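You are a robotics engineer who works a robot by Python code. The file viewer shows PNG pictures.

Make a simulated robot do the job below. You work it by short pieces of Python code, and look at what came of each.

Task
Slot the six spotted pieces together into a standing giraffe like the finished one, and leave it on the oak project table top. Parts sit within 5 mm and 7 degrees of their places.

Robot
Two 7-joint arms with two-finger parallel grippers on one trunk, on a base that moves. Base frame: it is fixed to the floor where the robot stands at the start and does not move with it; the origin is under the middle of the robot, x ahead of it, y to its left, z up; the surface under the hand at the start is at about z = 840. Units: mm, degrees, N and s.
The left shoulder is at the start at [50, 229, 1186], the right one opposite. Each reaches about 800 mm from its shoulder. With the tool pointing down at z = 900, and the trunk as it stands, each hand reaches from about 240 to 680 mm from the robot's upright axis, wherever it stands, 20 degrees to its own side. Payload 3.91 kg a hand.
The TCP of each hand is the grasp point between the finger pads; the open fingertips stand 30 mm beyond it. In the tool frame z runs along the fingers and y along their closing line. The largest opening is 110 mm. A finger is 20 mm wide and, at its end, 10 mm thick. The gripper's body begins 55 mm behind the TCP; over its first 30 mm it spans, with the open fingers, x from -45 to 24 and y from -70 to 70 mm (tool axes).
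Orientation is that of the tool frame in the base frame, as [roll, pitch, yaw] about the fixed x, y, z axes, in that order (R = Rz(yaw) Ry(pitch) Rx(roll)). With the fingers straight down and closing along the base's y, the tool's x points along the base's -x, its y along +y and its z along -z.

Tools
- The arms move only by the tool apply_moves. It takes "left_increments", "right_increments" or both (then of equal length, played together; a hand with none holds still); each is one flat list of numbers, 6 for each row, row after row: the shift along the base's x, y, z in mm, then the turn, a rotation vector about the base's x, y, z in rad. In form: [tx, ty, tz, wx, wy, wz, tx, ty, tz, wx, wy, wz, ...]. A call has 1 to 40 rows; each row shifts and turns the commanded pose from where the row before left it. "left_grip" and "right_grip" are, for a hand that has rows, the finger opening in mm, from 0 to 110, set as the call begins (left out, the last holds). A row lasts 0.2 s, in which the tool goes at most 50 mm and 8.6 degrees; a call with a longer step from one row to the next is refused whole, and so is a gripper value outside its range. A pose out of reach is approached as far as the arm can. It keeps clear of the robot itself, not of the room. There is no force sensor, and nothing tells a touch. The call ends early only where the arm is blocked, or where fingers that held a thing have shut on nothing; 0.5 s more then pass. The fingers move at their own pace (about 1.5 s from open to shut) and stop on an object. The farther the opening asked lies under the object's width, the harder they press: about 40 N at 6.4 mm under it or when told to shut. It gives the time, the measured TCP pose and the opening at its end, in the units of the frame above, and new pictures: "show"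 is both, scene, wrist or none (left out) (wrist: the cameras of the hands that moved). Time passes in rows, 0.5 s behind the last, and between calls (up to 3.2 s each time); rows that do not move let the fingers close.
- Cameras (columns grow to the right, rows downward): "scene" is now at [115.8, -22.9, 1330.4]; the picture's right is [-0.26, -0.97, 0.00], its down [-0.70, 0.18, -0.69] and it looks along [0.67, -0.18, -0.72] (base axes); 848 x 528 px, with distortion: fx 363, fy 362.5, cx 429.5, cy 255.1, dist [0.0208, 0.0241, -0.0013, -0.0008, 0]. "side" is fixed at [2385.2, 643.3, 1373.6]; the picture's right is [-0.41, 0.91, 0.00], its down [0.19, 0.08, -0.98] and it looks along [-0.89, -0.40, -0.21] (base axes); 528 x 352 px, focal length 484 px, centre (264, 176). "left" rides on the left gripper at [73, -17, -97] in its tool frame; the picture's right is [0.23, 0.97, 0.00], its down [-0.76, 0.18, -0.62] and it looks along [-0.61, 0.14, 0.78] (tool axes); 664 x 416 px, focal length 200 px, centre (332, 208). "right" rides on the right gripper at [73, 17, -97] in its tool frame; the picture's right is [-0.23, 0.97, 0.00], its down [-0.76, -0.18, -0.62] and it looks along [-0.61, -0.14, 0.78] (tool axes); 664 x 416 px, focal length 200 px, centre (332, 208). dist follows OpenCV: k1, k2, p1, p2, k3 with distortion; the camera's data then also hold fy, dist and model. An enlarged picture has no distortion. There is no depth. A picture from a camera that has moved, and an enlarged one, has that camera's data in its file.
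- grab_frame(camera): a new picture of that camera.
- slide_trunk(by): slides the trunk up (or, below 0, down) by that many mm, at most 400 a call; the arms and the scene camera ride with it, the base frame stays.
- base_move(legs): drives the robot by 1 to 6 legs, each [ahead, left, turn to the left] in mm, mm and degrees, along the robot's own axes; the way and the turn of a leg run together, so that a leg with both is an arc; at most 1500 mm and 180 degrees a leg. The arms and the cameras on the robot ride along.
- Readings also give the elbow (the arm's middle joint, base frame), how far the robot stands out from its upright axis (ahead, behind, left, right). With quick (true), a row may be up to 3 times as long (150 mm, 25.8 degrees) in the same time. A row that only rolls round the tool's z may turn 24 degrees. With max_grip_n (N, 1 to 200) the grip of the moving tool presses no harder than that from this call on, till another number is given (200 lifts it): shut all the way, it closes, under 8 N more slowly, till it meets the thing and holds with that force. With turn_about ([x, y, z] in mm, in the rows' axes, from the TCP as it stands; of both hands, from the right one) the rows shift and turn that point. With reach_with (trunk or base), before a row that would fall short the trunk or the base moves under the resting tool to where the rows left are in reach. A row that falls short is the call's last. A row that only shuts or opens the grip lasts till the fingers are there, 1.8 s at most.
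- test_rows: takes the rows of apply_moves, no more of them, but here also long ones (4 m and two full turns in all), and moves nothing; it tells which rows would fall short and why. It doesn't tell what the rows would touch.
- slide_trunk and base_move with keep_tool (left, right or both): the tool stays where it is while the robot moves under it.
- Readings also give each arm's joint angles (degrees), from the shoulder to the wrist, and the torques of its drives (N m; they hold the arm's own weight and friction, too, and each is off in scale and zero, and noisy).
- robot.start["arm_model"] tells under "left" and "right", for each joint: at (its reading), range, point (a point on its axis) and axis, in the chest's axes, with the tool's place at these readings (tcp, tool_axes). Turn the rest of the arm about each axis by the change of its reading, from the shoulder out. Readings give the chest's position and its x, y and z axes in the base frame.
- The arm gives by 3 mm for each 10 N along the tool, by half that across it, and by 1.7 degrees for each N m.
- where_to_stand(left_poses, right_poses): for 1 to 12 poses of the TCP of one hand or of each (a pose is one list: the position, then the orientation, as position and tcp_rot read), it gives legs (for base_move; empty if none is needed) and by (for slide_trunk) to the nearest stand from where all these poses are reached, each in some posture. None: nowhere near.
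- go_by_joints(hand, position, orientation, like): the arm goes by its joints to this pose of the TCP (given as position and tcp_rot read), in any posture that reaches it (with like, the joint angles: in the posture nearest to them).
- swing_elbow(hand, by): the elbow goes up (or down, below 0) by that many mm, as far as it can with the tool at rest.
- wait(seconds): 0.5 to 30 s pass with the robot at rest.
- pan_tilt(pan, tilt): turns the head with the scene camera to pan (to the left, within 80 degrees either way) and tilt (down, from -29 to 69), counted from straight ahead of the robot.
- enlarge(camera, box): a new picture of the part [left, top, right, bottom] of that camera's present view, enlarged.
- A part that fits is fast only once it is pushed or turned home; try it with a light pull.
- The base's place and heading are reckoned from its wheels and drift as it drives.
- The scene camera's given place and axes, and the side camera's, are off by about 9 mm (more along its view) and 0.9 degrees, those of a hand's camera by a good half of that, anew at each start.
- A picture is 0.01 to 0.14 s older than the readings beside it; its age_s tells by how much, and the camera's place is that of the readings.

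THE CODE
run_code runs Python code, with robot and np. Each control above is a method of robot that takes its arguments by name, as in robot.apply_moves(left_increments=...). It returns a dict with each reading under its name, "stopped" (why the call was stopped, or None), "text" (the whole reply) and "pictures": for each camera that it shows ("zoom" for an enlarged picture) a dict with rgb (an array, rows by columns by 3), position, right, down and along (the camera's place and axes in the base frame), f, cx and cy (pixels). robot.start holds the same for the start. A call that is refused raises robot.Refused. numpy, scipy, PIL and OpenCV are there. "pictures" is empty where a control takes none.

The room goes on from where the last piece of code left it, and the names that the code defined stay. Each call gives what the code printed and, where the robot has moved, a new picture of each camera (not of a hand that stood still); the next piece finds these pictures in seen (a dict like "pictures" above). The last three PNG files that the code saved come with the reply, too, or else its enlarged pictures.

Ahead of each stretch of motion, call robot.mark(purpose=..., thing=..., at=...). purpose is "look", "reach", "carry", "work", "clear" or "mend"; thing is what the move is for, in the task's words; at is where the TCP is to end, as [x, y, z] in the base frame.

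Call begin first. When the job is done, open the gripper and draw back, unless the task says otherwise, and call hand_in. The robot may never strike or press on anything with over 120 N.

Request:
begin()

```text
The code runs in /workdir/runs/start0.
clock: 0.0
left_position: [512.8, 181.2, 1113.0]
left_tcp_rot: [-179.9, 0.0, -179.9]
left_opening: 109.9
left_joint angles: [101.0, 35.4, -85.0, 84.0, -82.1, 102.1, -130.1]
left_joint torques: [14.2, -0.5, 4.9, -0.53, -0.12, -0.07, -0.03]
left_elbow: [308.4, 390.1, 1239.2]
right_position: [389.2, -149.6, 1163.6]
right_tcp_rot: [-180.0, 0.0, 179.9]
right_opening: 110.1
right_joint angles: [100.5, 39.4, -70.8, 109.1, -72.8, 111.2, -105.5]
right_joint torques: [12.73, -1.13, 5.12, -2.58, -0.01, 0.1, -0.12]
right_elbow: [296.4, -410.7, 1238.3]
trunk travel left (down, up): [-406.0, 97.0]
robot x, y, heading: [6.3, 0.1, -0.0]
stands out: [561.0, 295.0, 458.0, 478.0]
chest position: [0.4, 0.2, 1186.2]
chest axes: [[1.0, 0.0, 0.0], [0.0, 1.0, 0.0], [0.0, 0.0, 1.0]]
head pan, tilt: [-14.9, 46.0]
at 0 s; pictures: scene, right, left, side
```

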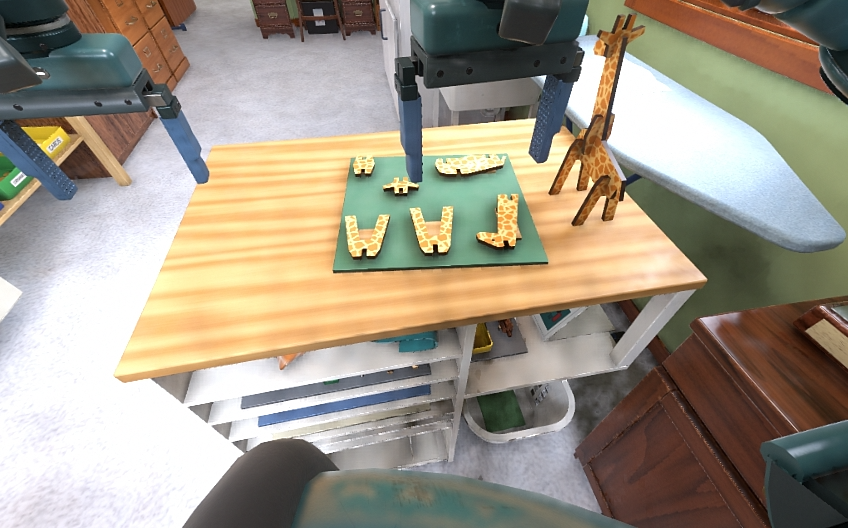

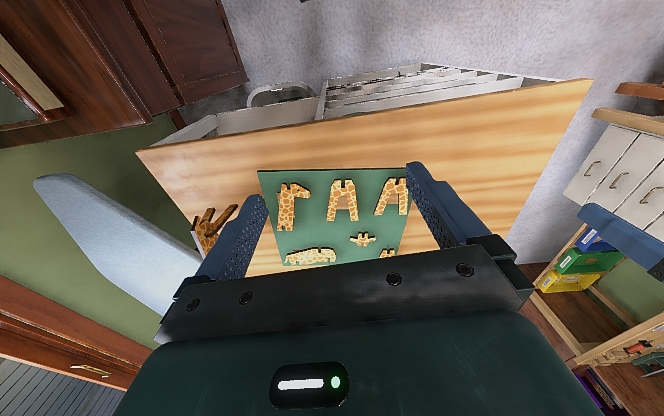

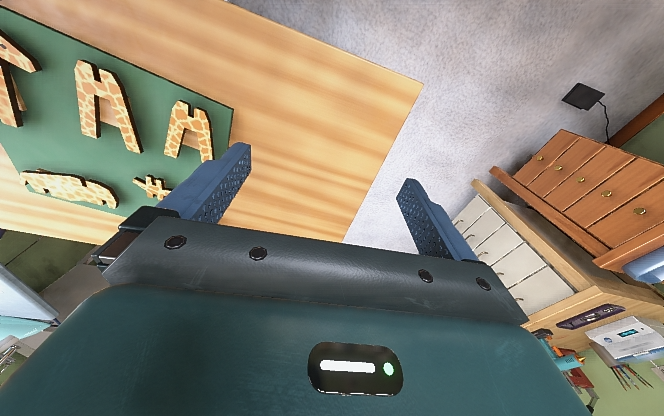

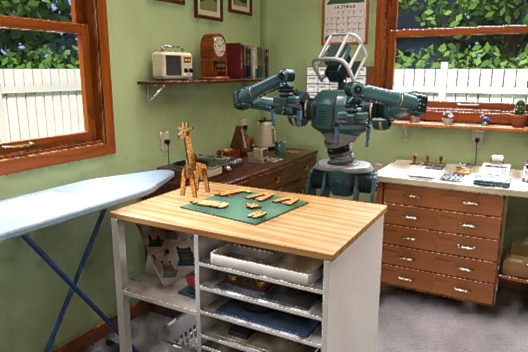

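```python
import numpy as np, cv2, json
from PIL import Image
print({k:(v if k not in('pictures','text') else '') for k,v in robot.start.items()})
for k,p in robot.start['pictures'].items():
    print(k,{a:(b if a!='rgb' else b.shape) for a,b in p.items()})
Z={}
def zoom(cam,box,name):
    r=robot.enlarge(camera=cam,box=box)
    p=r['pictures']['zoom']; Z[name]=p
    Image.fromarray(p['rgb']).save(name+'.png')
    print(name,{a:(b if a!='rgb' else b.shape) for a,b in p.items()})
    return p
zoom('scene',[325,135,565,285],'mat')
zoom('scene',[510,0,690,240],'gir')
zoom('side',[160,110,240,210],'girside')
```

```text
{'stopped': None, 'text': '', 'clock': 0.0, 'left_position': [512.8, 181.2, 1113.0], 'left_tcp_rot': [-179.9, 0.0, -179.9], 'left_opening': 109.9, 'left_joint angles': [101.0, 35.4, -85.0, 84.0, -82.1, 102.1, -130.1], 'left_joint torques': [14.2, -0.5, 4.9, -0.53, -0.12, -0.07, -0.03], 'left_elbow': [308.4, 390.1, 1239.2], 'right_position': [389.2, -149.6, 1163.6], 'right_tcp_rot': [-180.0, 0.0, 179.9], 'right_opening': 110.1, 'right_joint angles': [100.5, 39.4, -70.8, 109.1, -72.8, 111.2, -105.5], 'right_joint torques': [12.73, -1.13, 5.12, -2.58, -0.01, 0.1, -0.12], 'right_elbow': [296.4, -410.7, 1238.3], 'trunk travel left (down, up)': [-406.0, 97.0], 'robot x, y, heading': [6.3, 0.1, -0.0], 'stands out': [561.0, 295.0, 458.0, 478.0], 'chest position': [0.4, 0.2, 1186.2], 'chest axes': [[1.0, 0.0, 0.0], [0.0, 1.0, 0.0], [0.0, 0.0, 1.0]], 'head pan, tilt': [-14.9, 46.0], 'pictures': '', 'arm_model': {'left': {'at': [101.0, 35.41, -85.04, 83.99, -82.09, 102.12, -130.1], 'range': [[-66.0, 170.0], [-23.0, 147.0], [-147.0, 147.0], [2.0, 144.0], [-164.0, 164.0], [-115.0, 115.0], [-172.0, 172.0]], 'point': [[50.0, 164.6, 0.0], [50.0, 229.0, 0.0], [124.4, 282.9,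 14.5], [309.0, 392.4, 52.1], [384.3, 333.9, 75.0], [513.0, 181.6, 117.9], [513.0, 181.6, 62.9]], 'axis': [[0.0, -1.0, 0.0], [-0.1909, 0.0, 0.9816], [-0.8, -0.5795, -0.1556], [0.2393, -0.0704, -0.9684], [-0.631, 0.7468, -0.2102], [0.7639, 0.6453, -0.0002], [0.0, 0.0003, 1.0]], 'slides': [False, False, False, False, False, False, False], 'tcp': [513.0, 181.5, -72.1], 'tool_axes': [[-1.0, -0.0016, 0.0], [-0.0016, 1.0, -0.0003], [0.0, -0.0003, -1.0]]}, 'right': {'at': [100.49, 39.4, -70.77, 109.15, -72.81, 111.23, -105.53], 'range': [[-66.0, 170.0], [-23.0, 147.0], [-147.0, 147.0], [2.0, 144.0], [-164.0, 164.0], [-115.0, 115.0], [-172.0, 172.0]], 'point': [[50.0, -164.6, 0.0], [50.0, -229.0, 0.0], [120.7, -288.0, 13.1], [296.1, -411.2, 52.3], [338.0, -332.2, 92.6], [389.2, -149.1, 166.6], [389.2, -149.1, 111.6]], 'axis': [[0.0, -1.0, 0.0], [0.182, 0.0, -0.9833], [0.7598, -0.6347, 0.1407], [-0.3774, -0.2545, 0.8904], [0.2508, 0.8975, 0.3628], [-0.9632, 0.2689, 0.0006], [-0.0004, 0.0009, -1.0]], 'slides': [False, False, False, False, False, False, False], 'tcp': [389.1, -149.0, -23.4], 'tool_axes': [[-1.0, 0.0012, 0.0004], [0.0012, 1.0, 0.0009], [-0.0004, 0.0009, -1.0]]}}}
scene {'position': array([ 115.8,  -22.9, 1330.4]), 'right': array([-0.2564, -0.9666,  0.    ]), 'down': array([-0.6951,  0.1844, -0.6949]), 'along': array([ 0.6716, -0.1782, -0.7191]), 'f': 363.0, 'cx': 429.5, 'cy': 255.1, 'fy': 362.5, 'dist': array([ 0.0208,  0.0241, -0.0013, -0.0008,  0.    ]), 'model': 'radial', 'age_s': 0.089, 'rgb': (528, 848, 3)}
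right {'position': array([ 316. , -132.2, 1259.6]), 'right': array([0.2268, 0.974 , 0.0014]), 'down': array([ 0.7622, -0.1784,  0.6223]), 'along': array([ 0.6063, -0.1401, -0.7828]), 'f': 199.5, 'cx': 332.0, 'cy': 208.0, 'age_s': 0.113, 'rgb': (416, 664, 3)}
left {'position': array([ 440.7,  165.6, 1210.8]), 'right': array([-2.284e-01,  9.736e-01,  6.000e-04]), 'down': array([0.7617, 0.1784, 0.6228]), 'along': array([ 0.6063,  0.1427, -0.7823]), 'f': 199.5, 'cx': 332.0, 'cy': 208.0, 'age_s': 0.105, 'rgb': (416, 664, 3)}
side {'position': array([2385.2,  643.3, 1373.6]), 'right': array([-0.4093,  0.9124,  0.    ]), 'down': array([ 0.1873,  0.084 , -0.9787]), 'along': array([-0.893 , -0.4006, -0.2053]), 'f': 483.6, 'cx': 264.0, 'cy': 176.0, 'age_s': 0.106, 'rgb': (352, 528, 3)}
mat {'position': array([ 115.8,  -22.9, 1330.4]), 'right': array([-0.2564, -0.9666,  0.    ]), 'down': array([-0.6951,  0.1844, -0.6949]), 'along': array([ 0.6716, -0.1782, -0.7191]), 'f': 1277.1, 'cx': 369.5, 'cy': 421.4, 'age_s': 0.089, 'rgb': (527, 848, 3)}
gir {'position': array([ 115.8,  -22.9, 1330.4]), 'right': array([-0.2564, -0.9666,  0.    ]), 'down': array([-0.6951,  0.1844, -0.6949]), 'along': array([ 0.6716, -0.1782, -0.7191]), 'f': 810.9, 'cx': 48.8, 'cy': 559.5, 'age_s': 0.089, 'rgb': (527, 848, 3)}
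girside {'position': array([2385.2,  643.3, 1373.6]), 'right': array([-0.4093,  0.9124,  0.    ]), 'down': array([ 0.1873,  0.084 , -0.9787]), 'along': array([-0.893 , -0.4006, -0.2053]), 'f': 1702.1, 'cx': 489.3, 'cy': 232.3, 'age_s': 0.106, 'rgb': (352, 528, 3)}
at 0 s; pictures: mat.png, gir.png, girside.png
```

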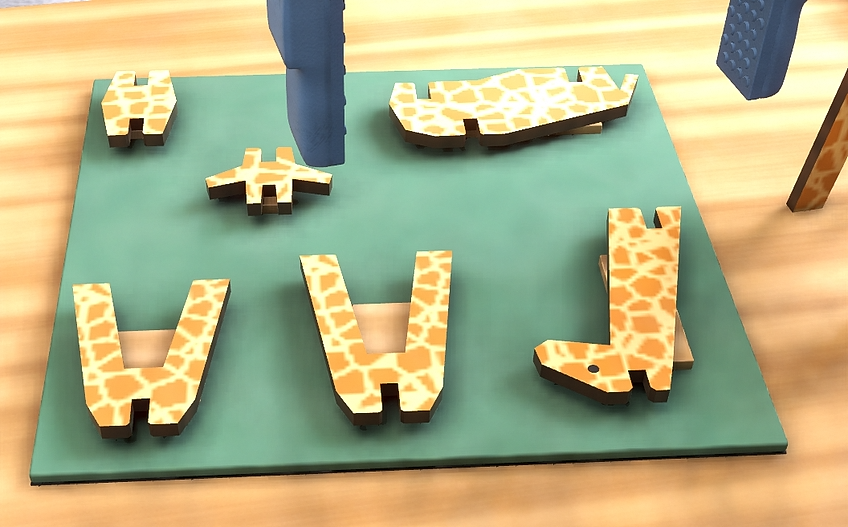

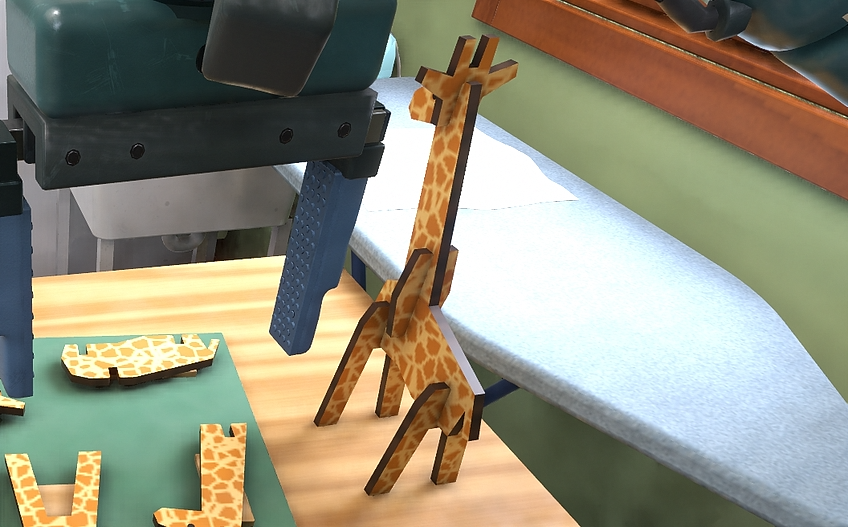

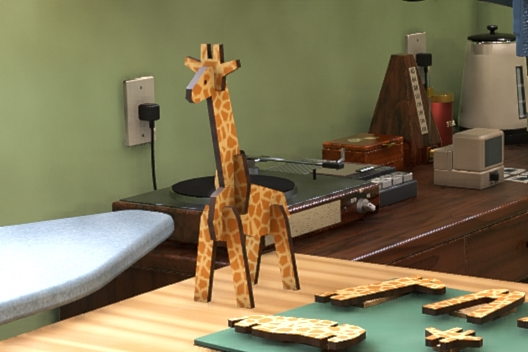

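```python
zoom('scene',[425,140,515,195],'body')
zoom('scene',[345,145,425,205],'small')
zoom('scene',[455,185,545,260],'neck')
```

```text
body {'position': array([ 115.8,  -22.9, 1330.4]), 'right': array([-0.2564, -0.9666,  0.    ]), 'down': array([-0.6951,  0.1844, -0.6949]), 'along': array([ 0.6716, -0.1782, -0.7191]), 'f': 3427.1, 'cx': 42.1, 'cy': 1088.6, 'age_s': 0.089, 'rgb': (527, 848, 3)}
small {'position': array([ 115.8,  -22.9, 1330.4]), 'right': array([-0.2564, -0.9666,  0.    ]), 'down': array([-0.6951,  0.1844, -0.6949]), 'along': array([ 0.6716, -0.1782, -0.7191]), 'f': 3196.4, 'cx': 814.6, 'cy': 967.4, 'age_s': 0.089, 'rgb': (527, 848, 3)}
neck {'position': array([ 115.8,  -22.9, 1330.4]), 'right': array([-0.2564, -0.9666,  0.    ]), 'down': array([-0.6951,  0.1844, -0.6949]), 'along': array([ 0.6716, -0.1782, -0.7191]), 'f': 2547.2, 'cx': -70.4, 'cy': 491.8, 'age_s': 0.089, 'rgb': (527, 848, 3)}
at 0 s; pictures: body.png, small.png, neck.png
```

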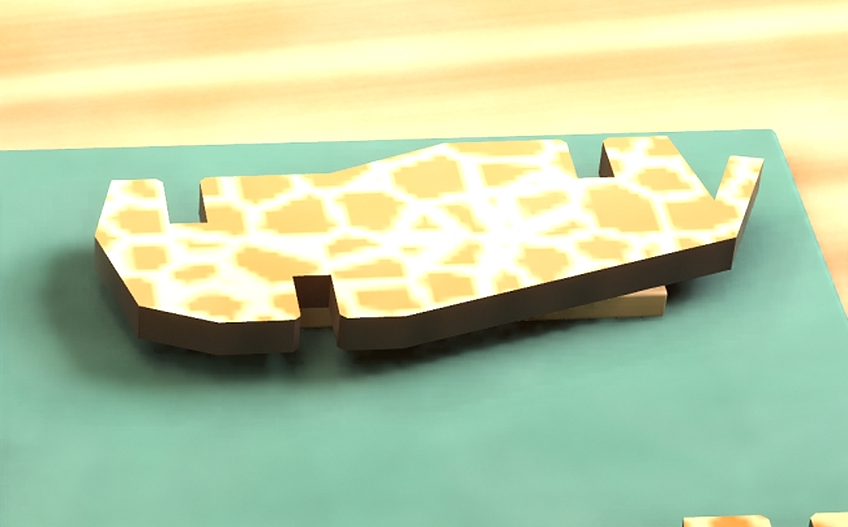

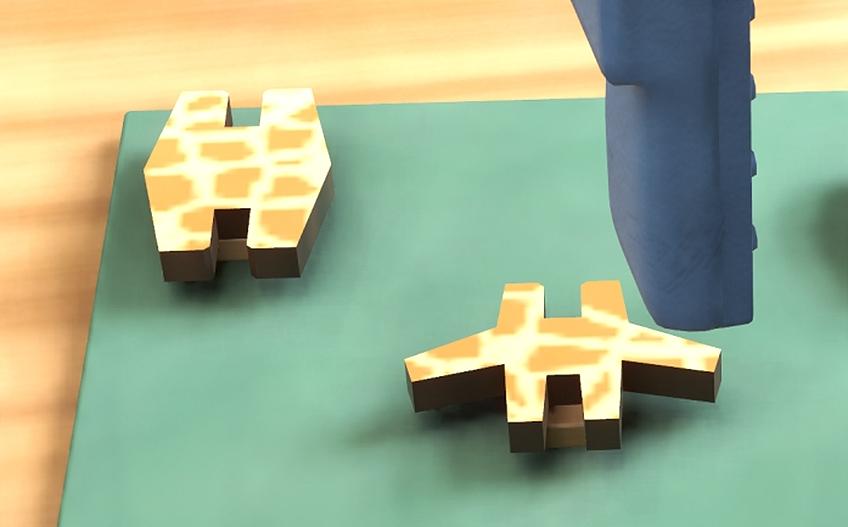

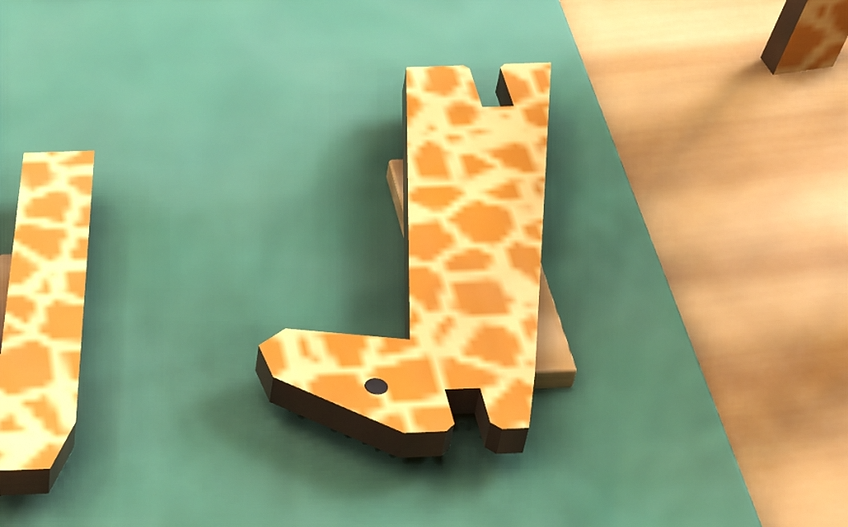

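```python
zoom('scene',[335,195,465,270],'legs')
zoom('scene',[540,100,650,235],'girlow')
zoom('scene',[570,5,660,120],'girtop')
```

```text
legs {'position': array([ 115.8,  -22.9, 1330.4]), 'right': array([-0.2564, -0.9666,  0.    ]), 'down': array([-0.6951,  0.1844, -0.6949]), 'along': array([ 0.6716, -0.1782, -0.7191]), 'f': 2372.2, 'cx': 616.1, 'cy': 410.9, 'age_s': 0.089, 'rgb': (527, 848, 3)}
girlow {'position': array([ 115.8,  -22.9, 1330.4]), 'right': array([-0.2564, -0.9666,  0.    ]), 'down': array([-0.6951,  0.1844, -0.6949]), 'along': array([ 0.6716, -0.1782, -0.7191]), 'f': 1424.6, 'cx': -220.0, 'cy': 604.1, 'age_s': 0.089, 'rgb': (527, 848, 3)}
girtop {'position': array([ 115.8,  -22.9, 1330.4]), 'right': array([-0.2564, -0.9666,  0.    ]), 'down': array([-0.6951,  0.1844, -0.6949]), 'along': array([ 0.6716, -0.1782, -0.7191]), 'f': 1706.9, 'cx': -432.7, 'cy': 1150.9, 'age_s': 0.089, 'rgb': (527, 848, 3)}
at 0 s; pictures: legs.png, girlow.png, girtop.png
```

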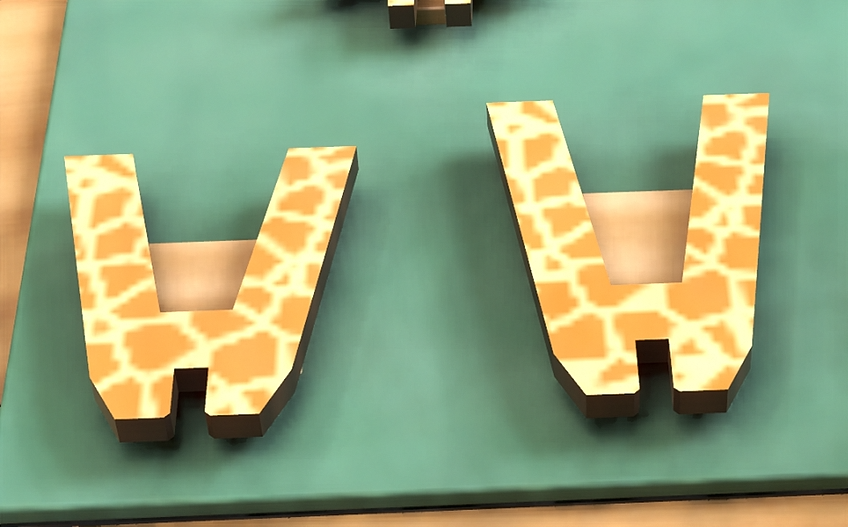

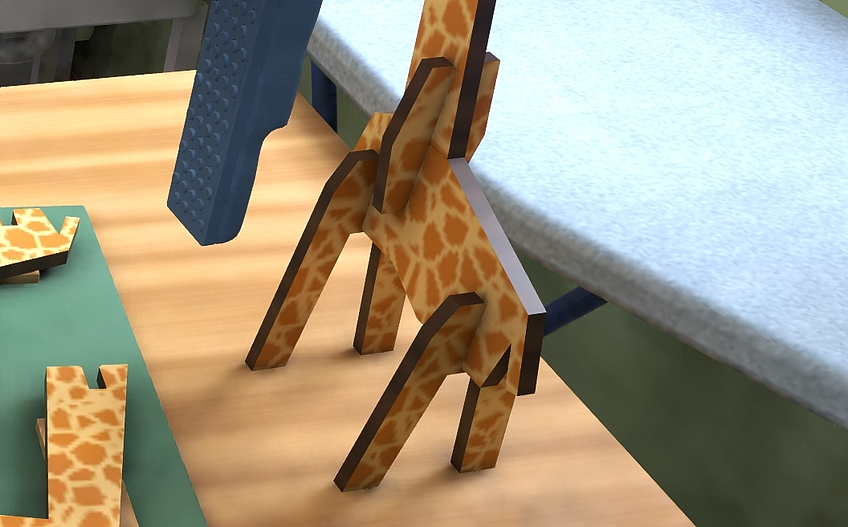

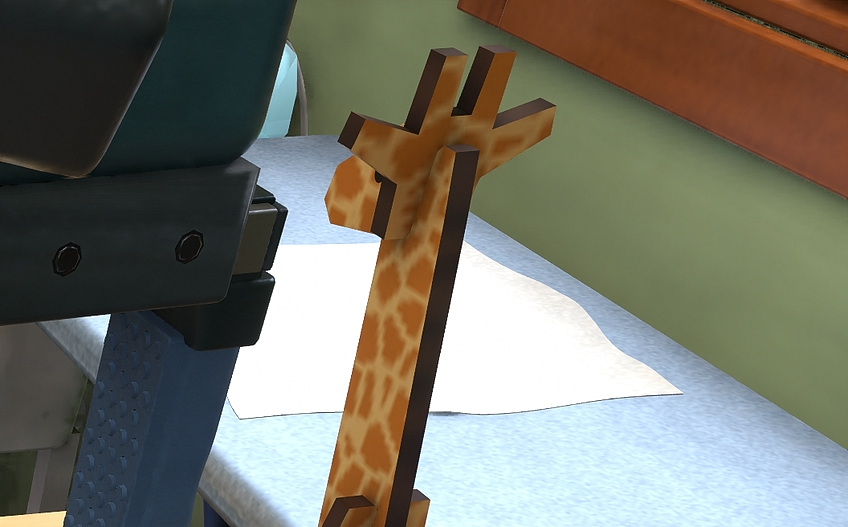

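```python
zoom('side',[165,115,225,205],'girside2')
zoom('side',[175,180,315,230],'matside')
zoom('right',[180,160,420,280],'matright')
```

```text
girside2 {'position': array([2385.2,  643.3, 1373.6]), 'right': array([-0.4093,  0.9124,  0.    ]), 'down': array([ 0.1873,  0.084 , -0.9787]), 'along': array([-0.893 , -0.4006, -0.2053]), 'f': 1891.2, 'cx': 533.9, 'cy': 238.6, 'age_s': 0.106, 'rgb': (352, 528, 3)}
matside {'position': array([2385.2,  643.3, 1373.6]), 'right': array([-0.4093,  0.9124,  0.    ]), 'down': array([ 0.1873,  0.084 , -0.9787]), 'along': array([-0.893 , -0.4006, -0.2053]), 'f': 1823.7, 'cx': 335.7, 'cy': 66.6, 'age_s': 0.106, 'rgb': (352, 528, 3)}
matright {'position': array([ 316. , -132.2, 1259.6]), 'right': array([0.2268, 0.974 , 0.0014]), 'down': array([ 0.7622, -0.1784,  0.6223]), 'along': array([ 0.6063, -0.1401, -0.7828]), 'f': 552.0, 'cx': 420.5, 'cy': 174.8, 'age_s': 0.113, 'rgb': (416, 664, 3)}
at 0 s; pictures: girside2.png, matside.png, matright.png
```

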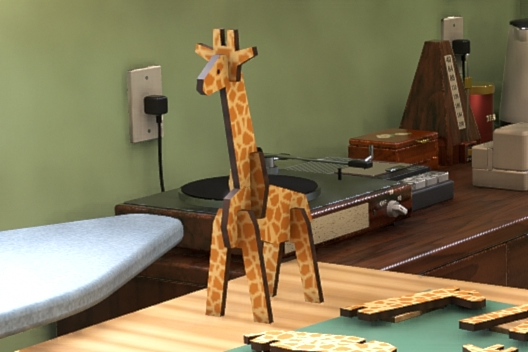

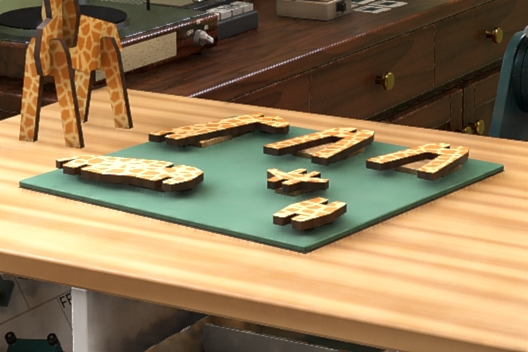

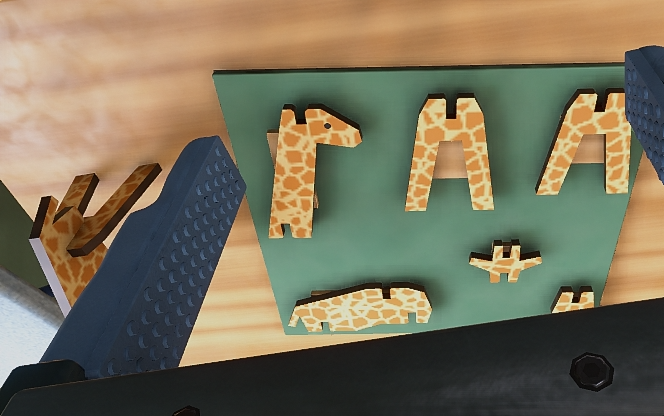

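```python
zoom('left',[0,20,250,230],'matleft')
zoom('left',[60,50,240,170],'legsleft')
zoom('left',[10,150,180,225],'bodyleft')
```

```text
matleft {'position': array([ 440.7,  165.6, 1210.8]), 'right': array([-2.284e-01,  9.736e-01,  6.000e-04]), 'down': array([0.7617, 0.1784, 0.6228]), 'along': array([ 0.6063,  0.1427, -0.7823]), 'f': 395.2, 'cx': 657.7, 'cy': 372.4, 'age_s': 0.105, 'rgb': (416, 664, 3)}
legsleft {'position': array([ 440.7,  165.6, 1210.8]), 'right': array([-2.284e-01,  9.736e-01,  6.000e-04]), 'down': array([0.7617, 0.1784, 0.6228]), 'along': array([ 0.6063,  0.1427, -0.7823]), 'f': 691.6, 'cx': 962.9, 'cy': 547.7, 'age_s': 0.105, 'rgb': (416, 664, 3)}
bodyleft {'position': array([ 440.7,  165.6, 1210.8]), 'right': array([-2.284e-01,  9.736e-01,  6.000e-04]), 'down': array([0.7617, 0.1784, 0.6228]), 'along': array([ 0.6063,  0.1427, -0.7823]), 'f': 779.2, 'cx': 1257.7, 'cy': 288.1, 'age_s': 0.105, 'rgb': (416, 664, 3)}
at 0 s; pictures: matleft.png, legsleft.png, bodyleft.png
```

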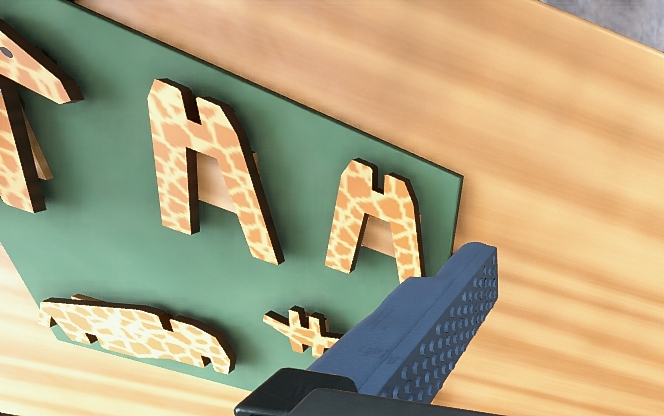

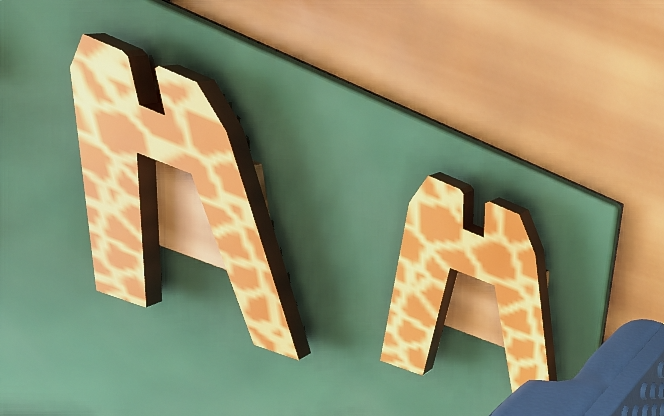

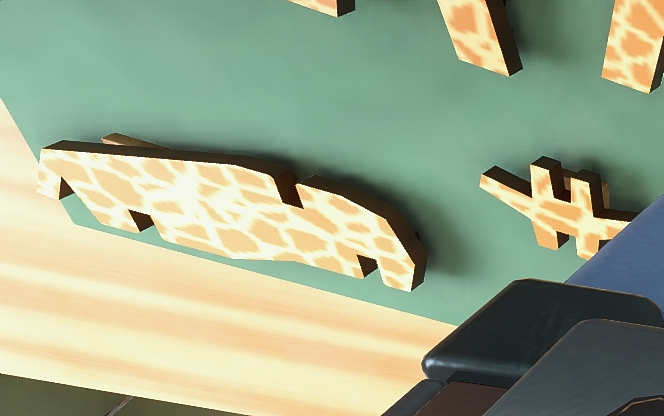

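```python
zoom('right',[255,165,365,235],'neckright')
zoom('right',[315,165,420,230],'legsright')
zoom('right',[275,222,405,275],'bodyright')
```

```text
neckright {'position': array([ 316. , -132.2, 1259.6]), 'right': array([0.2268, 0.974 , 0.0014]), 'down': array([ 0.7622, -0.1784,  0.6223]), 'along': array([ 0.6063, -0.1401, -0.7828]), 'f': 1185.6, 'cx': 462.7, 'cy': 255.5, 'age_s': 0.113, 'rgb': (416, 664, 3)}
legsright {'position': array([ 316. , -132.2, 1259.6]), 'right': array([0.2268, 0.974 , 0.0014]), 'down': array([ 0.7622, -0.1784,  0.6223]), 'along': array([ 0.6063, -0.1401, -0.7828]), 'f': 1261.6, 'cx': 107.5, 'cy': 274.4, 'age_s': 0.113, 'rgb': (416, 664, 3)}
bodyright {'position': array([ 316. , -132.2, 1259.6]), 'right': array([0.2268, 0.974 , 0.0014]), 'down': array([ 0.7622, -0.1784,  0.6223]), 'along': array([ 0.6063, -0.1401, -0.7828]), 'f': 1019.0, 'cx': 291.1, 'cy': 1.1, 'age_s': 0.113, 'rgb': (416, 664, 3)}
at 0 s; pictures: neckright.png, legsright.png, bodyright.png
```

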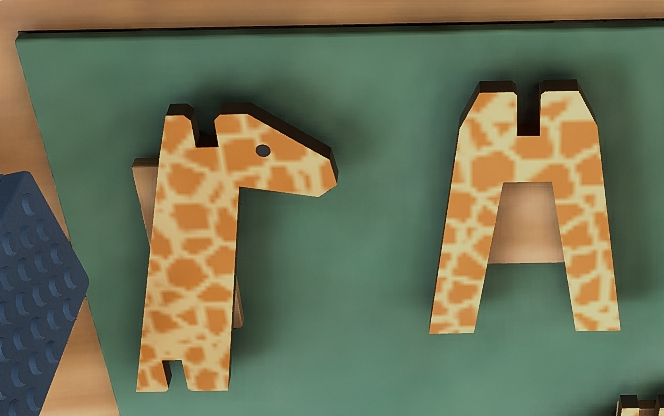

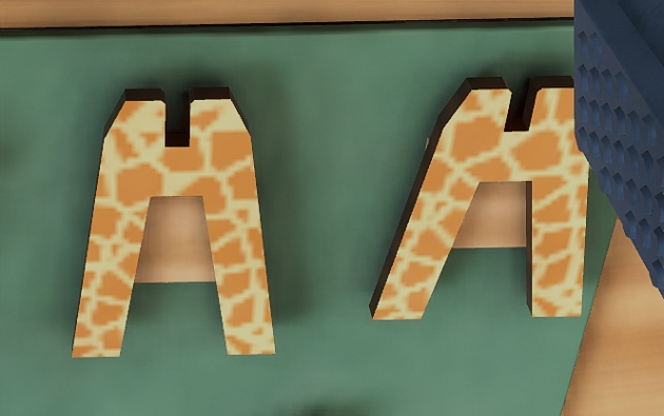

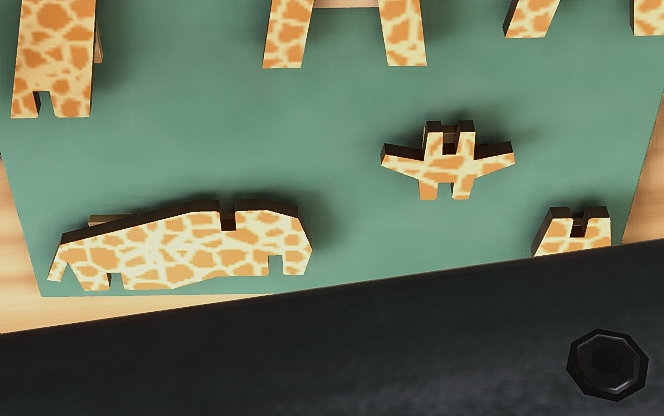

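```python
from scipy.ndimage import map_coordinates, gaussian_filter
from scipy.optimize import least_squares
from scipy.spatial.transform import Rotation as Rot
np.set_printoptions(precision=2,suppress=True,linewidth=160)
def edge_pts(img,a,b,w=4,sign=None,trim=2.5):
    a=np.array(a,float);b=np.array(b,float);L=np.linalg.norm(b-a);t=(b-a)/L;n=np.array([t[1],-t[0]])
    s=np.arange(min(trim,L*.3),L-min(trim,L*.3)+1e-6,1.0);o=np.arange(-w,w+.01,.25)
    P=a+s[:,None,None]*t+o[None,:,None]*n
    v=map_coordinates(img,[P[...,1],P[...,0]],order=3,mode='nearest')
    g=np.gradient(v,axis=1); g=np.abs(g) if sign is None else g*sign
    k=g.argmax(1)
    return a+s[:,None]*t+o[k][:,None]*n, g.max(1)
def fitline(P,wt):
    w=wt.copy()
    for i in range(6):
        c=(P*w[:,None]).sum(0)/w.sum();u,s,vt=np.linalg.svd((P-c)*np.sqrt(w)[:,None],full_matrices=False);n=vt[1]
        r=(P-c)@n; w=wt/(1+(r/0.4)**2)
    return n,n@c
def refine(name,poly,closed=True):
    img=gaussian_filter(Z[name]['rgb'][...,0].astype(float),0.6)
    poly=np.array(poly,float);N=len(poly)
    ar=np.nansum(poly[:,0]*np.roll(poly[:,1],-1)-poly[:,1]*np.roll(poly[:,0],-1))
    Ls=[]
    for i in range(N):
        a,b=poly[i],poly[(i+1)%N]
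        if np.isnan(a).any() or np.isnan(b).any() or np.linalg.norm(b-a)<9: Ls.append(None);continue
        P,w=edge_pts(img,a,b,w=3); Ls.append(fitline(P,w))
    out=poly.copy()
    for i in range(N):
        l1,l2=Ls[i-1],Ls[i]
        if l1 is not None and l2 is not None:
            A=np.array([l1[0],l2[0]]);q=np.linalg.solve(A,[l1[1],l2[1]])
            if np.linalg.norm(q-poly[i])<7: out[i]=q
        elif l1 is not None or l2 is not None:
            l=l1 if l1 is not None else l2; out[i]=poly[i]-(poly[i]@l[0]-l[1])*l[0]
    return out
nn=(np.nan,np.nan)
obs={}
obs['hind','legs']=[(65,156),(133,154),(160,311),(233,309),(288,148),(356,146),(293,370),(260,414),(209,415),(205,411),(208,368),(175,369),(172,412),(167,417),(114,419),(89,377)]
obs['front','legs']=[(486,102),(553,100),(611,284),(682,282),(703,95),(769,93),(752,346),(728,390),(678,391),(673,387),(669,339),(636,340),(639,388),(635,393),(586,395),(553,353)]
obs['neck','neck']=[(406,67),(466,66),(471,69),(482,107),(513,106),(500,68),(503,64),(551,63),(528,428),(498,429),(490,423),(479,388),(445,390),(454,425),(449,431),(404,433),(272,375),(258,346),(286,328),(409,339)]
obs['body','body']=[(111,181),(158,180),(163,184),(170,224),(207,223),(200,182),(205,177),(330,173),(444,143),(560,140),(566,143),(577,178),(614,177),(604,142),(608,138),(667,136),(715,202),(730,156),(764,158),(733,238),(410,316),(345,319),(338,314),(331,275),(293,276),(299,315),(294,320),(219,323),(139,306),(95,237)]
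obs['conn','small']=[(181,92),(225,91),(229,95),(225,127),(260,126),(262,94),(267,89),(311,88),(331,165),(297,247),(252,249),(247,244),(250,208),(214,209),(210,245),(205,250),(159,251),(144,171)]
obs['ears','small']=[(505,284),(540,283),(545,287),(545,318),(582,317),(581,286),(585,281),(620,280),(627,321),(722,348),(715,373),(622,360),(620,418),(584,420),(580,374),(546,375),(543,421),(508,422),(505,364),(412,382),(404,359),(497,328)]
obs['front','legsright']=[(275,353),(227,354),(203,196),(150,197),(120,356),(72,357),(104,139),(124,101),(161,100),(165,104),(165,147),(190,146),(190,103),(194,99),(230,99),(251,137)]
def reord(l): return l
obs['front','legsright']=[(275,353),(227,354),(203,196),(150,197),(120,356),(72,357),(104,139),(124,101),(161,100),(165,104),(165,147),(190,146),(190,103),(194,99),(230,99),(251,137)]
obs['hind','legsright']=[(581,316),(533,317),(532,181),(479,182),(421,318),(372,319),(442,127),(472,90),(508,89),(511,93),(504,131),(529,130),(537,92),(541,88),nn,nn]
obs['neck','neckright']=[(229,390),(190,390),(187,387),(183,360),(162,360),(167,387),(165,391),(136,392),(165,115),(187,115),(192,120),(195,147),(218,146),(215,119),(218,114),(248,113),(329,159),(337,184),(320,197),(239,187)]
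obs['body','bodyright']=[(304,275),(285,275),(282,272),(283,255),(268,255),(268,273),(265,276),(218,276),(174,289),(127,290),(124,287),(122,272),(107,273),(110,288),(108,290),(85,291),(68,262),(60,282),(47,280),(60,244),(192,212),(217,211),(220,214),(221,231),(235,230),(235,213),(237,210),(266,209),(296,218),(312,249)]
obs['ears','bodyright']=[(470,199),(454,199),nn,(453,183),(438,183),nn,(436,199),(420,199),(418,178),(381,166),(385,155),(423,161),(427,133),(442,133),(442,155),(456,154),(459,132),(474,132),(474,160),(513,152),(515,163),(474,177)]
obs['front','legsleft']=[(299,359),(252,344),(191,173),(137,152),(146,307),(96,290),(70,68),(83,34),(124,52),(128,57),(139,104),(164,114),(154,69),(157,66),(195,82),(222,129)]
obs['hind','legsleft']=[nn,(513,391),(494,286),(450,268),(423,374),(380,360),(409,204),(429,175),(461,189),(464,194),(463,228),(484,237),(485,204),(488,201),(519,214),(537,256)]
obs['body','bodyleft']=[(411,292),(386,285),(383,281),(377,259),(357,254),(364,276),(362,279),(297,262),(243,260),(165,241),(161,238),(150,215),(129,210),(140,231),(138,233),(102,224),(61,176),(58,199),(37,191),(41,148),(234,165),(269,174),(274,178),(283,202),(303,208),(295,184),(297,182),(339,195),(386,219),(415,264)]
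ref={k:refine(k[1],v) for k,v in obs.items()}
def cam(p):
    R=np.array([p['right'],p['down'],p['along']]).T
    u,s,vt=np.linalg.svd(R);return np.array(p['position'],float),u@vt
def ray(p,uv,cor=None):
    C,R=cam(p)
    if cor is not None: C=C+R@cor[:3];R=R@Rot.from_rotvec(cor[3:6]).as_matrix()
    uv=np.atleast_2d(np.array(uv,float))
    d=np.c_[(uv[:,0]+.5-p['cx'])/p['f'],(uv[:,1]+.5-p['cy'])/p['f'],np.ones(len(uv))]@R.T
    return C,d
def onz(p,uv,z,cor=None):
    C,d=ray(p,uv,cor);return C+d*((z-C[2])/d[:,2])[:,None]
def proj(p,X,cor=None):
    C,R=cam(p)
    if cor is not None: C=C+R@cor[:3];R=R@Rot.from_rotvec(cor[3:6]).as_matrix()
    q=(np.atleast_2d(X)-C)@R
    return np.c_[q[:,0]/q[:,2]*p['f']+p['cx']-.5,q[:,1]/q[:,2]*p['f']+p['cy']-.5]
def tri(rays):
    A=np.zeros((3,3));b=np.zeros(3)
    for C,d in rays:
        d=d.ravel()/np.linalg.norm(d);M=np.eye(3)-np.outer(d,d);A+=M;b+=M@C
    X=np.linalg.solve(A,b)
    return X,[round(float(np.linalg.norm(np.cross(X-C,d.ravel()/np.linalg.norm(d)))),2) for C,d in rays]
for pc in ['front','body']:
    ks=[k for k in ref if k[0]==pc]
    for i in [0,4,7,10,15]:
        print(pc,i,tri([ray(Z[k[1]],ref[k][i]) for k in ks]))
```

```text
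front 0 (array([ 666.65, -135.59,  876.63]), [8.28, 7.86, 7.44])
front 4 (array([ 652.79, -198.51,  877.49]), [7.22, 7.0, 7.37])
front 7 (array([ 535.87, -170.47,  875.78]), [5.51, 7.09, 6.67])
front 10 (array([ 557.75, -160.53,  876.  ]), [6.07, 7.29, 6.81])
front 15 (array([ 560.68, -129.46,  875.53]), [6.53, 7.73, 6.85])
body 0 (array([ 818.68, -233.73,  878.97]), [9.78, 7.32, 8.63])
body 4 (array([ 795.11, -250.43,  879.07]), [9.18, 6.96, 8.37])
body 7 (array([ 807.05, -284.43,  879.92]), [8.9, 6.21, 8.39])
body 10 (array([ 805.32, -344.57,  879.85]), [8.72, 6.0, 8.16])
body 15 (array([ 801.29, -368.65,  880.78]), [8.34, 5.65, 8.45])
at 0 s; pictures: none, as the robot has not moved
```

```python
camof={'legs':'scene','neck':'scene','body':'scene','small':'scene','legsright':'right','neckright':'right','bodyright':'right','legsleft':'left','bodyleft':'left'}
pcs=['hind','front','neck','body','conn','ears']
base={k[0]:k for k in ref if camof[k[1]]=='scene'}
def unpack(x): return {'scene':x[0:6],'right':x[6:12],'left':x[12:18]},x[18]
sig={'scene':np.array([5,5,8,.01,.01,.01]),'right':np.array([3,3,4,.006,.006,.006]),'left':np.array([3,3,4,.006,.006,.006])}
def res(x,verb=False):
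    cor,z=unpack(x);r=[]
    for k in ref:
        if camof[k[1]]=='scene':continue
        b=base[k[0]];X=onz(Z[b[1]],ref[b],z,cor['scene']);Y=onz(Z[k[1]],ref[k],z,cor[camof[k[1]]])
        e=(X-Y)[:,:2];e=e[~np.isnan(e).any(1)];r+=list(e.ravel()/0.4)
        if verb:print(k,np.abs(e).mean(0),e.mean(0))
    return np.array(r)
def rob(r): return np.sign(r)*np.sqrt(2*(np.sqrt(1+r*r)-1))
def tot(x):
    cor,z=unpack(x)
    return np.r_[rob(res(x)),np.concatenate([cor[c]/sig[c] for c in cor])]
x0=np.zeros(19);x0[18]=870
s=least_squares(tot,x0,x_scale=np.r_[sig['scene'],sig['right'],sig['left'],5]);cor,zt=unpack(s.x)
for c in cor:print(c,cor[c][:3],np.degrees(cor[c][3:]))
print(zt);res(s.x,True)
print(np.sqrt(np.diag(np.linalg.inv(s.jac.T@s.jac))))
W={pc:onz(Z[base[pc][1]],ref[base[pc]],zt,cor['scene']) for pc in pcs}
for pc in pcs: print(pc,W[pc][:,:2].round(1).tolist())
im=np.full((1000,1200,3),255,np.uint8)
for pc in pcs:
    P=np.c_[(30-W[pc][:,1])*2.6,(870-W[pc][:,0])*2.4*2.6/2.4];cv2.polylines(im,[P.astype(np.int32)],True,(0,0,0),1,cv2.LINE_AA)
Image.fromarray(im).save('top.png')
```

```text
scene [ 2.36 -0.55 14.66] [-0.65  0.44  0.04]
right [ 2.83 -2.98 -5.01] [ 0.39  0.13 -0.12]
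left [-2.85  1.73  0.19] [-0.39  0.24  0.  ]
868.443432939156
('front', 'legsright') [0.12 0.07] [0.06 0.05]
('hind', 'legsright') [0.14 0.1 ] [-0.01 -0.02]
('neck', 'neckright') [0.12 0.17] [-0.   -0.08]
('body', 'bodyright') [0.25 0.24] [-0.    0.02]
('ears', 'bodyright') [0.13 0.17] [-0.05 -0.07]
('front', 'legsleft') [0.1  0.08] [0.04 0.  ]
('hind', 'legsleft') [0.82 0.15] [ 0.56 -0.05]
('body', 'bodyleft') [0.14 0.27] [-0.01 -0.14]
[2.36 2.34 3.54 0.   0.   0.   2.56 2.06 2.71 0.   0.   0.   2.58 2.3  3.07 0.   0.   0.   5.34]
hind [[676.5, -13.4], [672.5, -32.9], [604.4, -31.6], [600.3, -50.8], [663.3, -77.1], [659.3, -96.6], [573.6, -62.5], [559.7, -51.5], [562.5, -38.9], [564.3, -37.9], [580.0, -41.2], [581.9, -32.3], [566.3, -29.1], [564.6, -28.2], [567.5, -14.8], [584.5, -10.2]]
front [[668.9, -137.6], [664.9, -157.1], [583.1, -153.1], [579.3, -172.3], [655.6, -201.3], [651.7, -220.8], [550.5, -183.5], [536.6, -172.6], [539.3, -159.7], [541.1, -158.9], [558.9, -162.6], [560.7, -153.8], [543.0, -150.1], [541.6, -148.6], [544.3, -135.8], [561.4, -131.3]]
neck [[664.7, -319.9], [661.1, -337.2], [658.7, -337.4], [641.8, -333.8], [640.0, -342.7], [657.1, -346.2], [659.0, -347.9], [656.0, -361.7], [519.2, -293.5], [520.7, -286.0], [523.7, -284.1], [535.7, -286.6], [537.6, -277.8], [525.0, -275.2], [523.5, -273.0], [525.7, -261.8], [553.0, -237.2], [565.1, -237.7], [569.4, -246.7], [557.1, -276.4]]
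body [[824.2, -237.4], [822.0, -248.6], [819.3, -249.0], [802.7, -245.6], [800.6, -254.4], [817.8, -257.8], [819.7, -259.8], [813.8, -289.8], [819.6, -321.0], [814.0, -349.4], [811.8, -350.2], [796.5, -347.0], [794.6, -355.9], [809.7, -358.9], [811.7, -361.1], [808.9, -375.4], [778.9, -375.3], [796.6, -386.9], [793.1, -394.4], [762.7, -374.2], [751.7, -287.3], [754.5, -273.5], [756.3, -272.7], [772.1, -275.8], [773.9, -267.0], [758.2, -263.9], [756.8, -261.9], [760.2, -244.5], [771.4, -228.8], [802.0, -226.8]]
conn [[884.0, -64.5], [881.8, -75.6], [879.0, -76.1], [864.1, -72.9], [862.3, -81.7], [877.1, -84.8], [880.6, -86.5], [876.8, -97.4], [839.8, -96.7], [805.6, -82.4], [807.7, -71.9], [809.9, -70.7], [825.5, -74.0], [827.2, -65.2], [811.7, -62.0], [810.1, -60.6], [812.3, -49.4], [849.6, -50.2]]
ears [[777.1, -129.2], [775.4, -137.5], [773.2, -137.9], [760.8, -135.3], [758.9, -144.2], [771.3, -146.6], [773.2, -148.3], [771.5, -156.3], [753.8, -154.7], [737.7, -173.5], [729.2, -169.7], [739.4, -149.7], [717.4, -144.0], [719.0, -136.1], [736.6, -138.8], [738.2, -131.2], [721.1, -126.7], [722.6, -118.7], [745.1, -122.5], [743.6, -100.0], [753.0, -99.9], [760.1, -123.6]]
at 0 s; pictures: top.png
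```

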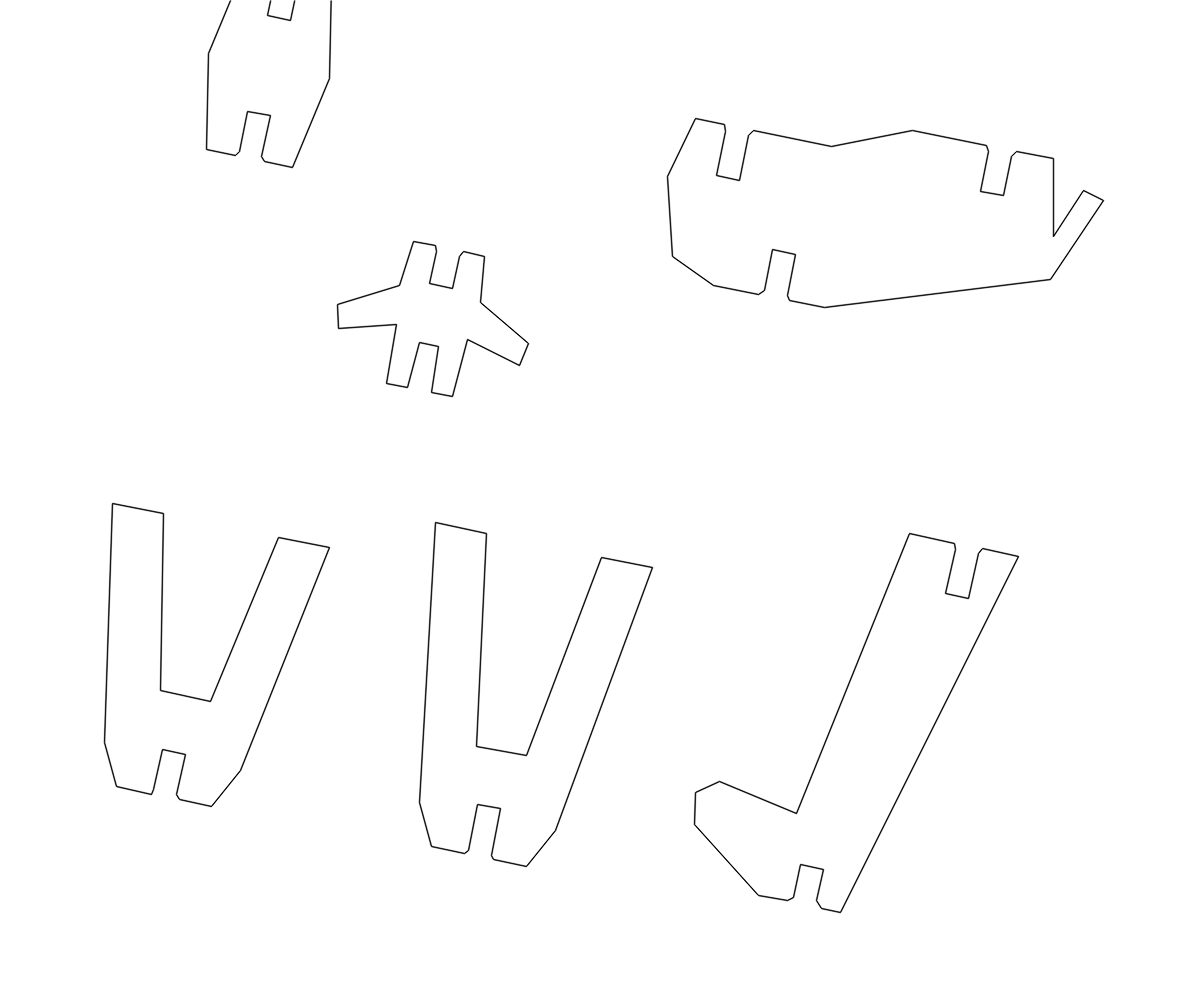

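```python
def ang(v): return np.degrees(np.arctan2(v[1],v[0]))
for pc,i,j in [('hind',5,0),('front',5,0),('neck',7,0),('body',7,0),('body',15,8),('conn',8,17),('ears',9,20)]:
    print(pc,ang(W[pc][i]-W[pc][j])-90)
th=np.radians(-11.65)
UP=-np.array([np.cos(th),np.sin(th),0]);LAT=np.array([-np.sin(th),np.cos(th),0])  # LAT x UP = +z
print(np.cross(LAT,UP))
org={'hind':(W['hind'][0]+W['hind'][5])/2,'front':(W['front'][0]+W['front'][5])/2,'neck':(W['neck'][3]+W['neck'][4])/2,'body':(W['body'][3]+W['body'][4])/2,'conn':(W['conn'][3]+W['conn'][4])/2,'ears':(W['ears'][3]+W['ears'][4])/2}
Lc={}
for pc in pcs:
    Lc[pc]=np.c_[(W[pc]-org[pc])@LAT,(W[pc]-org[pc])@UP];print(pc,org[pc],[(i,*p) for i,p in enumerate(Lc[pc].round(1).tolist())])
# thickness: vertical drop from top corner
def zdrop(name,top,uv):
    f=lambda z:(proj(Z[name],[top[0],top[1],z[0]],cor[camof.get(name,'scene')])[0]-uv)
    r=least_squares(f,[top[2]-9]);return top[2]-r.x[0],r.fun
print(zdrop('legs',W['front'][7],(727,412)),zdrop('legs',W['hind'][14],(120,442)),zdrop('small',W['conn'][16],(164,281)),zdrop('small',W['ears'][12],(618,448)),zdrop('body',W['body'][19],(730,269)),zdrop('neck',W['neck'][8],(523,452)))
# mat corners
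print('mat near right',tri([ray(Z['mat'],(787,444),cor['scene']),ray(Z['neckright'],(16,39),cor['right'])]))
print('mat near left',tri([ray(Z['mat'],(30,475),cor['scene']),ray(Z['legsleft'],(618,208),cor['left'])]))
print('mat near left bottom',tri([ray(Z['mat'],(31,486),cor['scene']),ray(Z['legsleft'],(623,205),cor['left'])]))
print('mat far right',tri([ray(Z['body'],(773,129),cor['scene']),ray(Z['bodyleft'],(75,224),cor['left']),ray(Z['bodyright'],(41,296),cor['right'])]))
print('neck block',tri([ray(Z['neck'],(576,371),cor['scene']),ray(Z['neckright'],(133,166),cor['right'])]))
zoom('scene',[100,340,180,400],'tabL');zoom('scene',[660,250,740,310],'tabR');zoom('scene',[370,40,600,200],'fingR')
```

```text
hind -191.6706931290357
front -191.680303476501
neck -191.77984177351757
body -191.24334792024334
body -191.19477608903537
conn -191.83021040643206
ears -191.75447348535494
[-0.  0.  1.]
hind [667.9  -54.98 868.44] [(0, 42.5, -0.0), (1, 22.6, -0.0), (2, 10.1, 66.9), (3, -9.6, 67.0), (4, -22.6, 0.1), (5, -42.5, 0.0), (6, -26.4, 90.9), (7, -18.4, 106.6), (8, -5.5, 106.5), (9, -4.2, 104.9), (10, -4.2, 88.9), (11, 4.8, 88.8), (12, 4.8, 104.7), (13, 5.4, 106.6), (14, 19.1, 106.5), (15, 27.0, 90.7)]
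front [ 660.25 -179.23  868.44] [(0, 42.5, -0.0), (1, 22.6, -0.1), (2, 10.0, 80.9), (3, -9.6, 80.7), (4, -22.6, 0.1), (5, -42.5, 0.0), (6, -26.4, 106.7), (7, -18.4, 122.4), (8, -5.3, 122.4), (9, -4.2, 120.8), (10, -4.2, 102.7), (11, 4.8, 102.6), (12, 4.9, 120.7), (13, 6.1, 122.4), (14, 19.1, 122.3), (15, 27.0, 106.5)]
neck [ 640.91 -338.24  868.44] [(0, 22.7, -19.6), (1, 5.1, -19.5), (2, 4.4, -17.3), (3, 4.5, -0.0), (4, -4.5, 0.0), (5, -4.5, -17.5), (6, -5.8, -19.7), (7, -19.9, -19.5), (8, 19.3, 128.3), (9, 26.9, 128.3), (10, 29.3, 125.7), (11, 29.3, 113.4), (12, 38.3, 113.4), (13, 38.4, 126.3), (14, 40.2, 128.2), (15, 51.6, 128.3), (16, 81.3, 106.5), (17, 83.2, 94.5), (18, 75.2, 88.6), (19, 43.7, 94.6)]
body [ 801.63 -250.02  868.44] [(0, 17.0, -19.6), (1, 5.5, -19.6), (2, 4.5, -17.1), (3, 4.5, -0.1), (4, -4.5, 0.1), (5, -4.4, -17.4), (6, -5.9, -19.7), (7, -36.5, -20.0), (8, -65.9, -32.0), (9, -94.8, -32.2), (10, -96.0, -30.2), (11, -96.0, -14.6), (12, -105.1, -14.5), (13, -105.0, -29.9), (14, -106.7, -32.3), (15, -121.3, -32.4), (16, -127.3, -3.0), (17, -135.1, -22.7), (18, -143.2, -20.8), (19, -129.4, 13.1), (20, -46.6, 41.4), (21, -32.5, 41.5), (22, -31.4, 39.8), (23, -31.2, 23.7), (24, -22.3, 23.7), (25, -22.4, 39.7), (26, -20.7, 41.6), (27, -3.0, 41.7), (28, 14.7, 33.9), (29, 22.8, 4.4)]
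conn [863.21 -77.31 868.44] [(0, 16.7, -17.8), (1, 5.4, -17.9), (2, 4.4, -15.2), (3, 4.5, -0.0), (4, -4.5, 0.0), (5, -4.5, -15.1), (6, -5.5, -18.9), (7, -16.9, -17.4), (8, -23.8, 19.0), (9, -16.6, 55.4), (10, -5.9, 55.5), (11, -4.3, 53.6), (12, -4.4, 37.6), (13, 4.6, 37.7), (14, 4.6, 53.5), (15, 5.6, 55.4), (16, 17.0, 55.5), (17, 23.8, 18.8)]
ears [ 759.83 -139.76  868.44] [(0, 13.9, -14.8), (1, 5.3, -14.8), (2, 4.5, -12.7), (3, 4.5, -0.1), (4, -4.5, 0.1), (5, -4.4, -12.6), (6, -5.6, -14.8), (7, -13.9, -14.8), (8, -15.8, 2.9), (9, -37.5, 14.9), (10, -35.5, 23.9), (11, -13.9, 18.0), (12, -12.7, 40.7), (13, -4.7, 40.7), (14, -3.8, 22.9), (15, 4.0, 23.0), (16, 5.0, 40.5), (17, 13.1, 40.7), (18, 13.9, 17.9), (19, 35.6, 23.9), (20, 37.6, 14.7), (21, 15.9, 3.0)]
(np.float64(8.824768254530909), array([-0.79, -0.04])) (np.float64(8.961891141809474), array([-0.78,  0.17])) (np.float64(8.803299238473187), array([-0.69,  0.12])) (np.float64(8.582118922445602), array([ 2. , -0.1])) (np.float64(8.934964076066422), array([0.51, 0.09])) (np.float64(9.040088433452752), array([2.19, 0.55]))
mat near right (array([ 483.35, -342.93,  851.56]), [0.08, 0.08])
mat near left (array([560.48,  22.27, 850.36]), [0.24, 0.24])
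mat near left bottom (array([560.23,  22.68, 843.48]), [0.48, 0.48])
mat far right (array([ 830.47, -416.14,  851.24]), [0.13, 0.24, 0.37])
neck block (array([ 544.32, -319.08,  858.29]), [0.32, 0.32])
tabL {'position': array([ 115.8,  -22.9, 1330.4]), 'right': array([-0.26, -0.97,  0.  ]), 'down': array([-0.7 ,  0.18, -0.69]), 'along': array([ 0.67, -0.18, -0.72]), 'f': 3200.8, 'cx': 2904.1, 'cy': -728.5, 'age_s': 0.089, 'rgb': (527, 848, 3)}
tabR {'position': array([ 115.8,  -22.9, 1330.4]), 'right': array([-0.26, -0.97,  0.  ]), 'down': array([-0.7 ,  0.18, -0.69]), 'along': array([ 0.67, -0.18, -0.72]), 'f': 3218.6, 'cx': -1931.2, 'cy': 43.3, 'age_s': 0.089, 'rgb': (527, 848, 3)}
fingR {'position': array([ 115.8,  -22.9, 1330.4]), 'right': array([-0.26, -0.97,  0.  ]), 'down': array([-0.7 ,  0.18, -0.69]), 'along': array([ 0.67, -0.18, -0.72]), 'f': 1211.5, 'cx': 240.2, 'cy': 709.5, 'age_s': 0.089, 'rgb': (527, 848, 3)}
at 0 s; pictures: tabL.png, tabR.png, fingR.png
```

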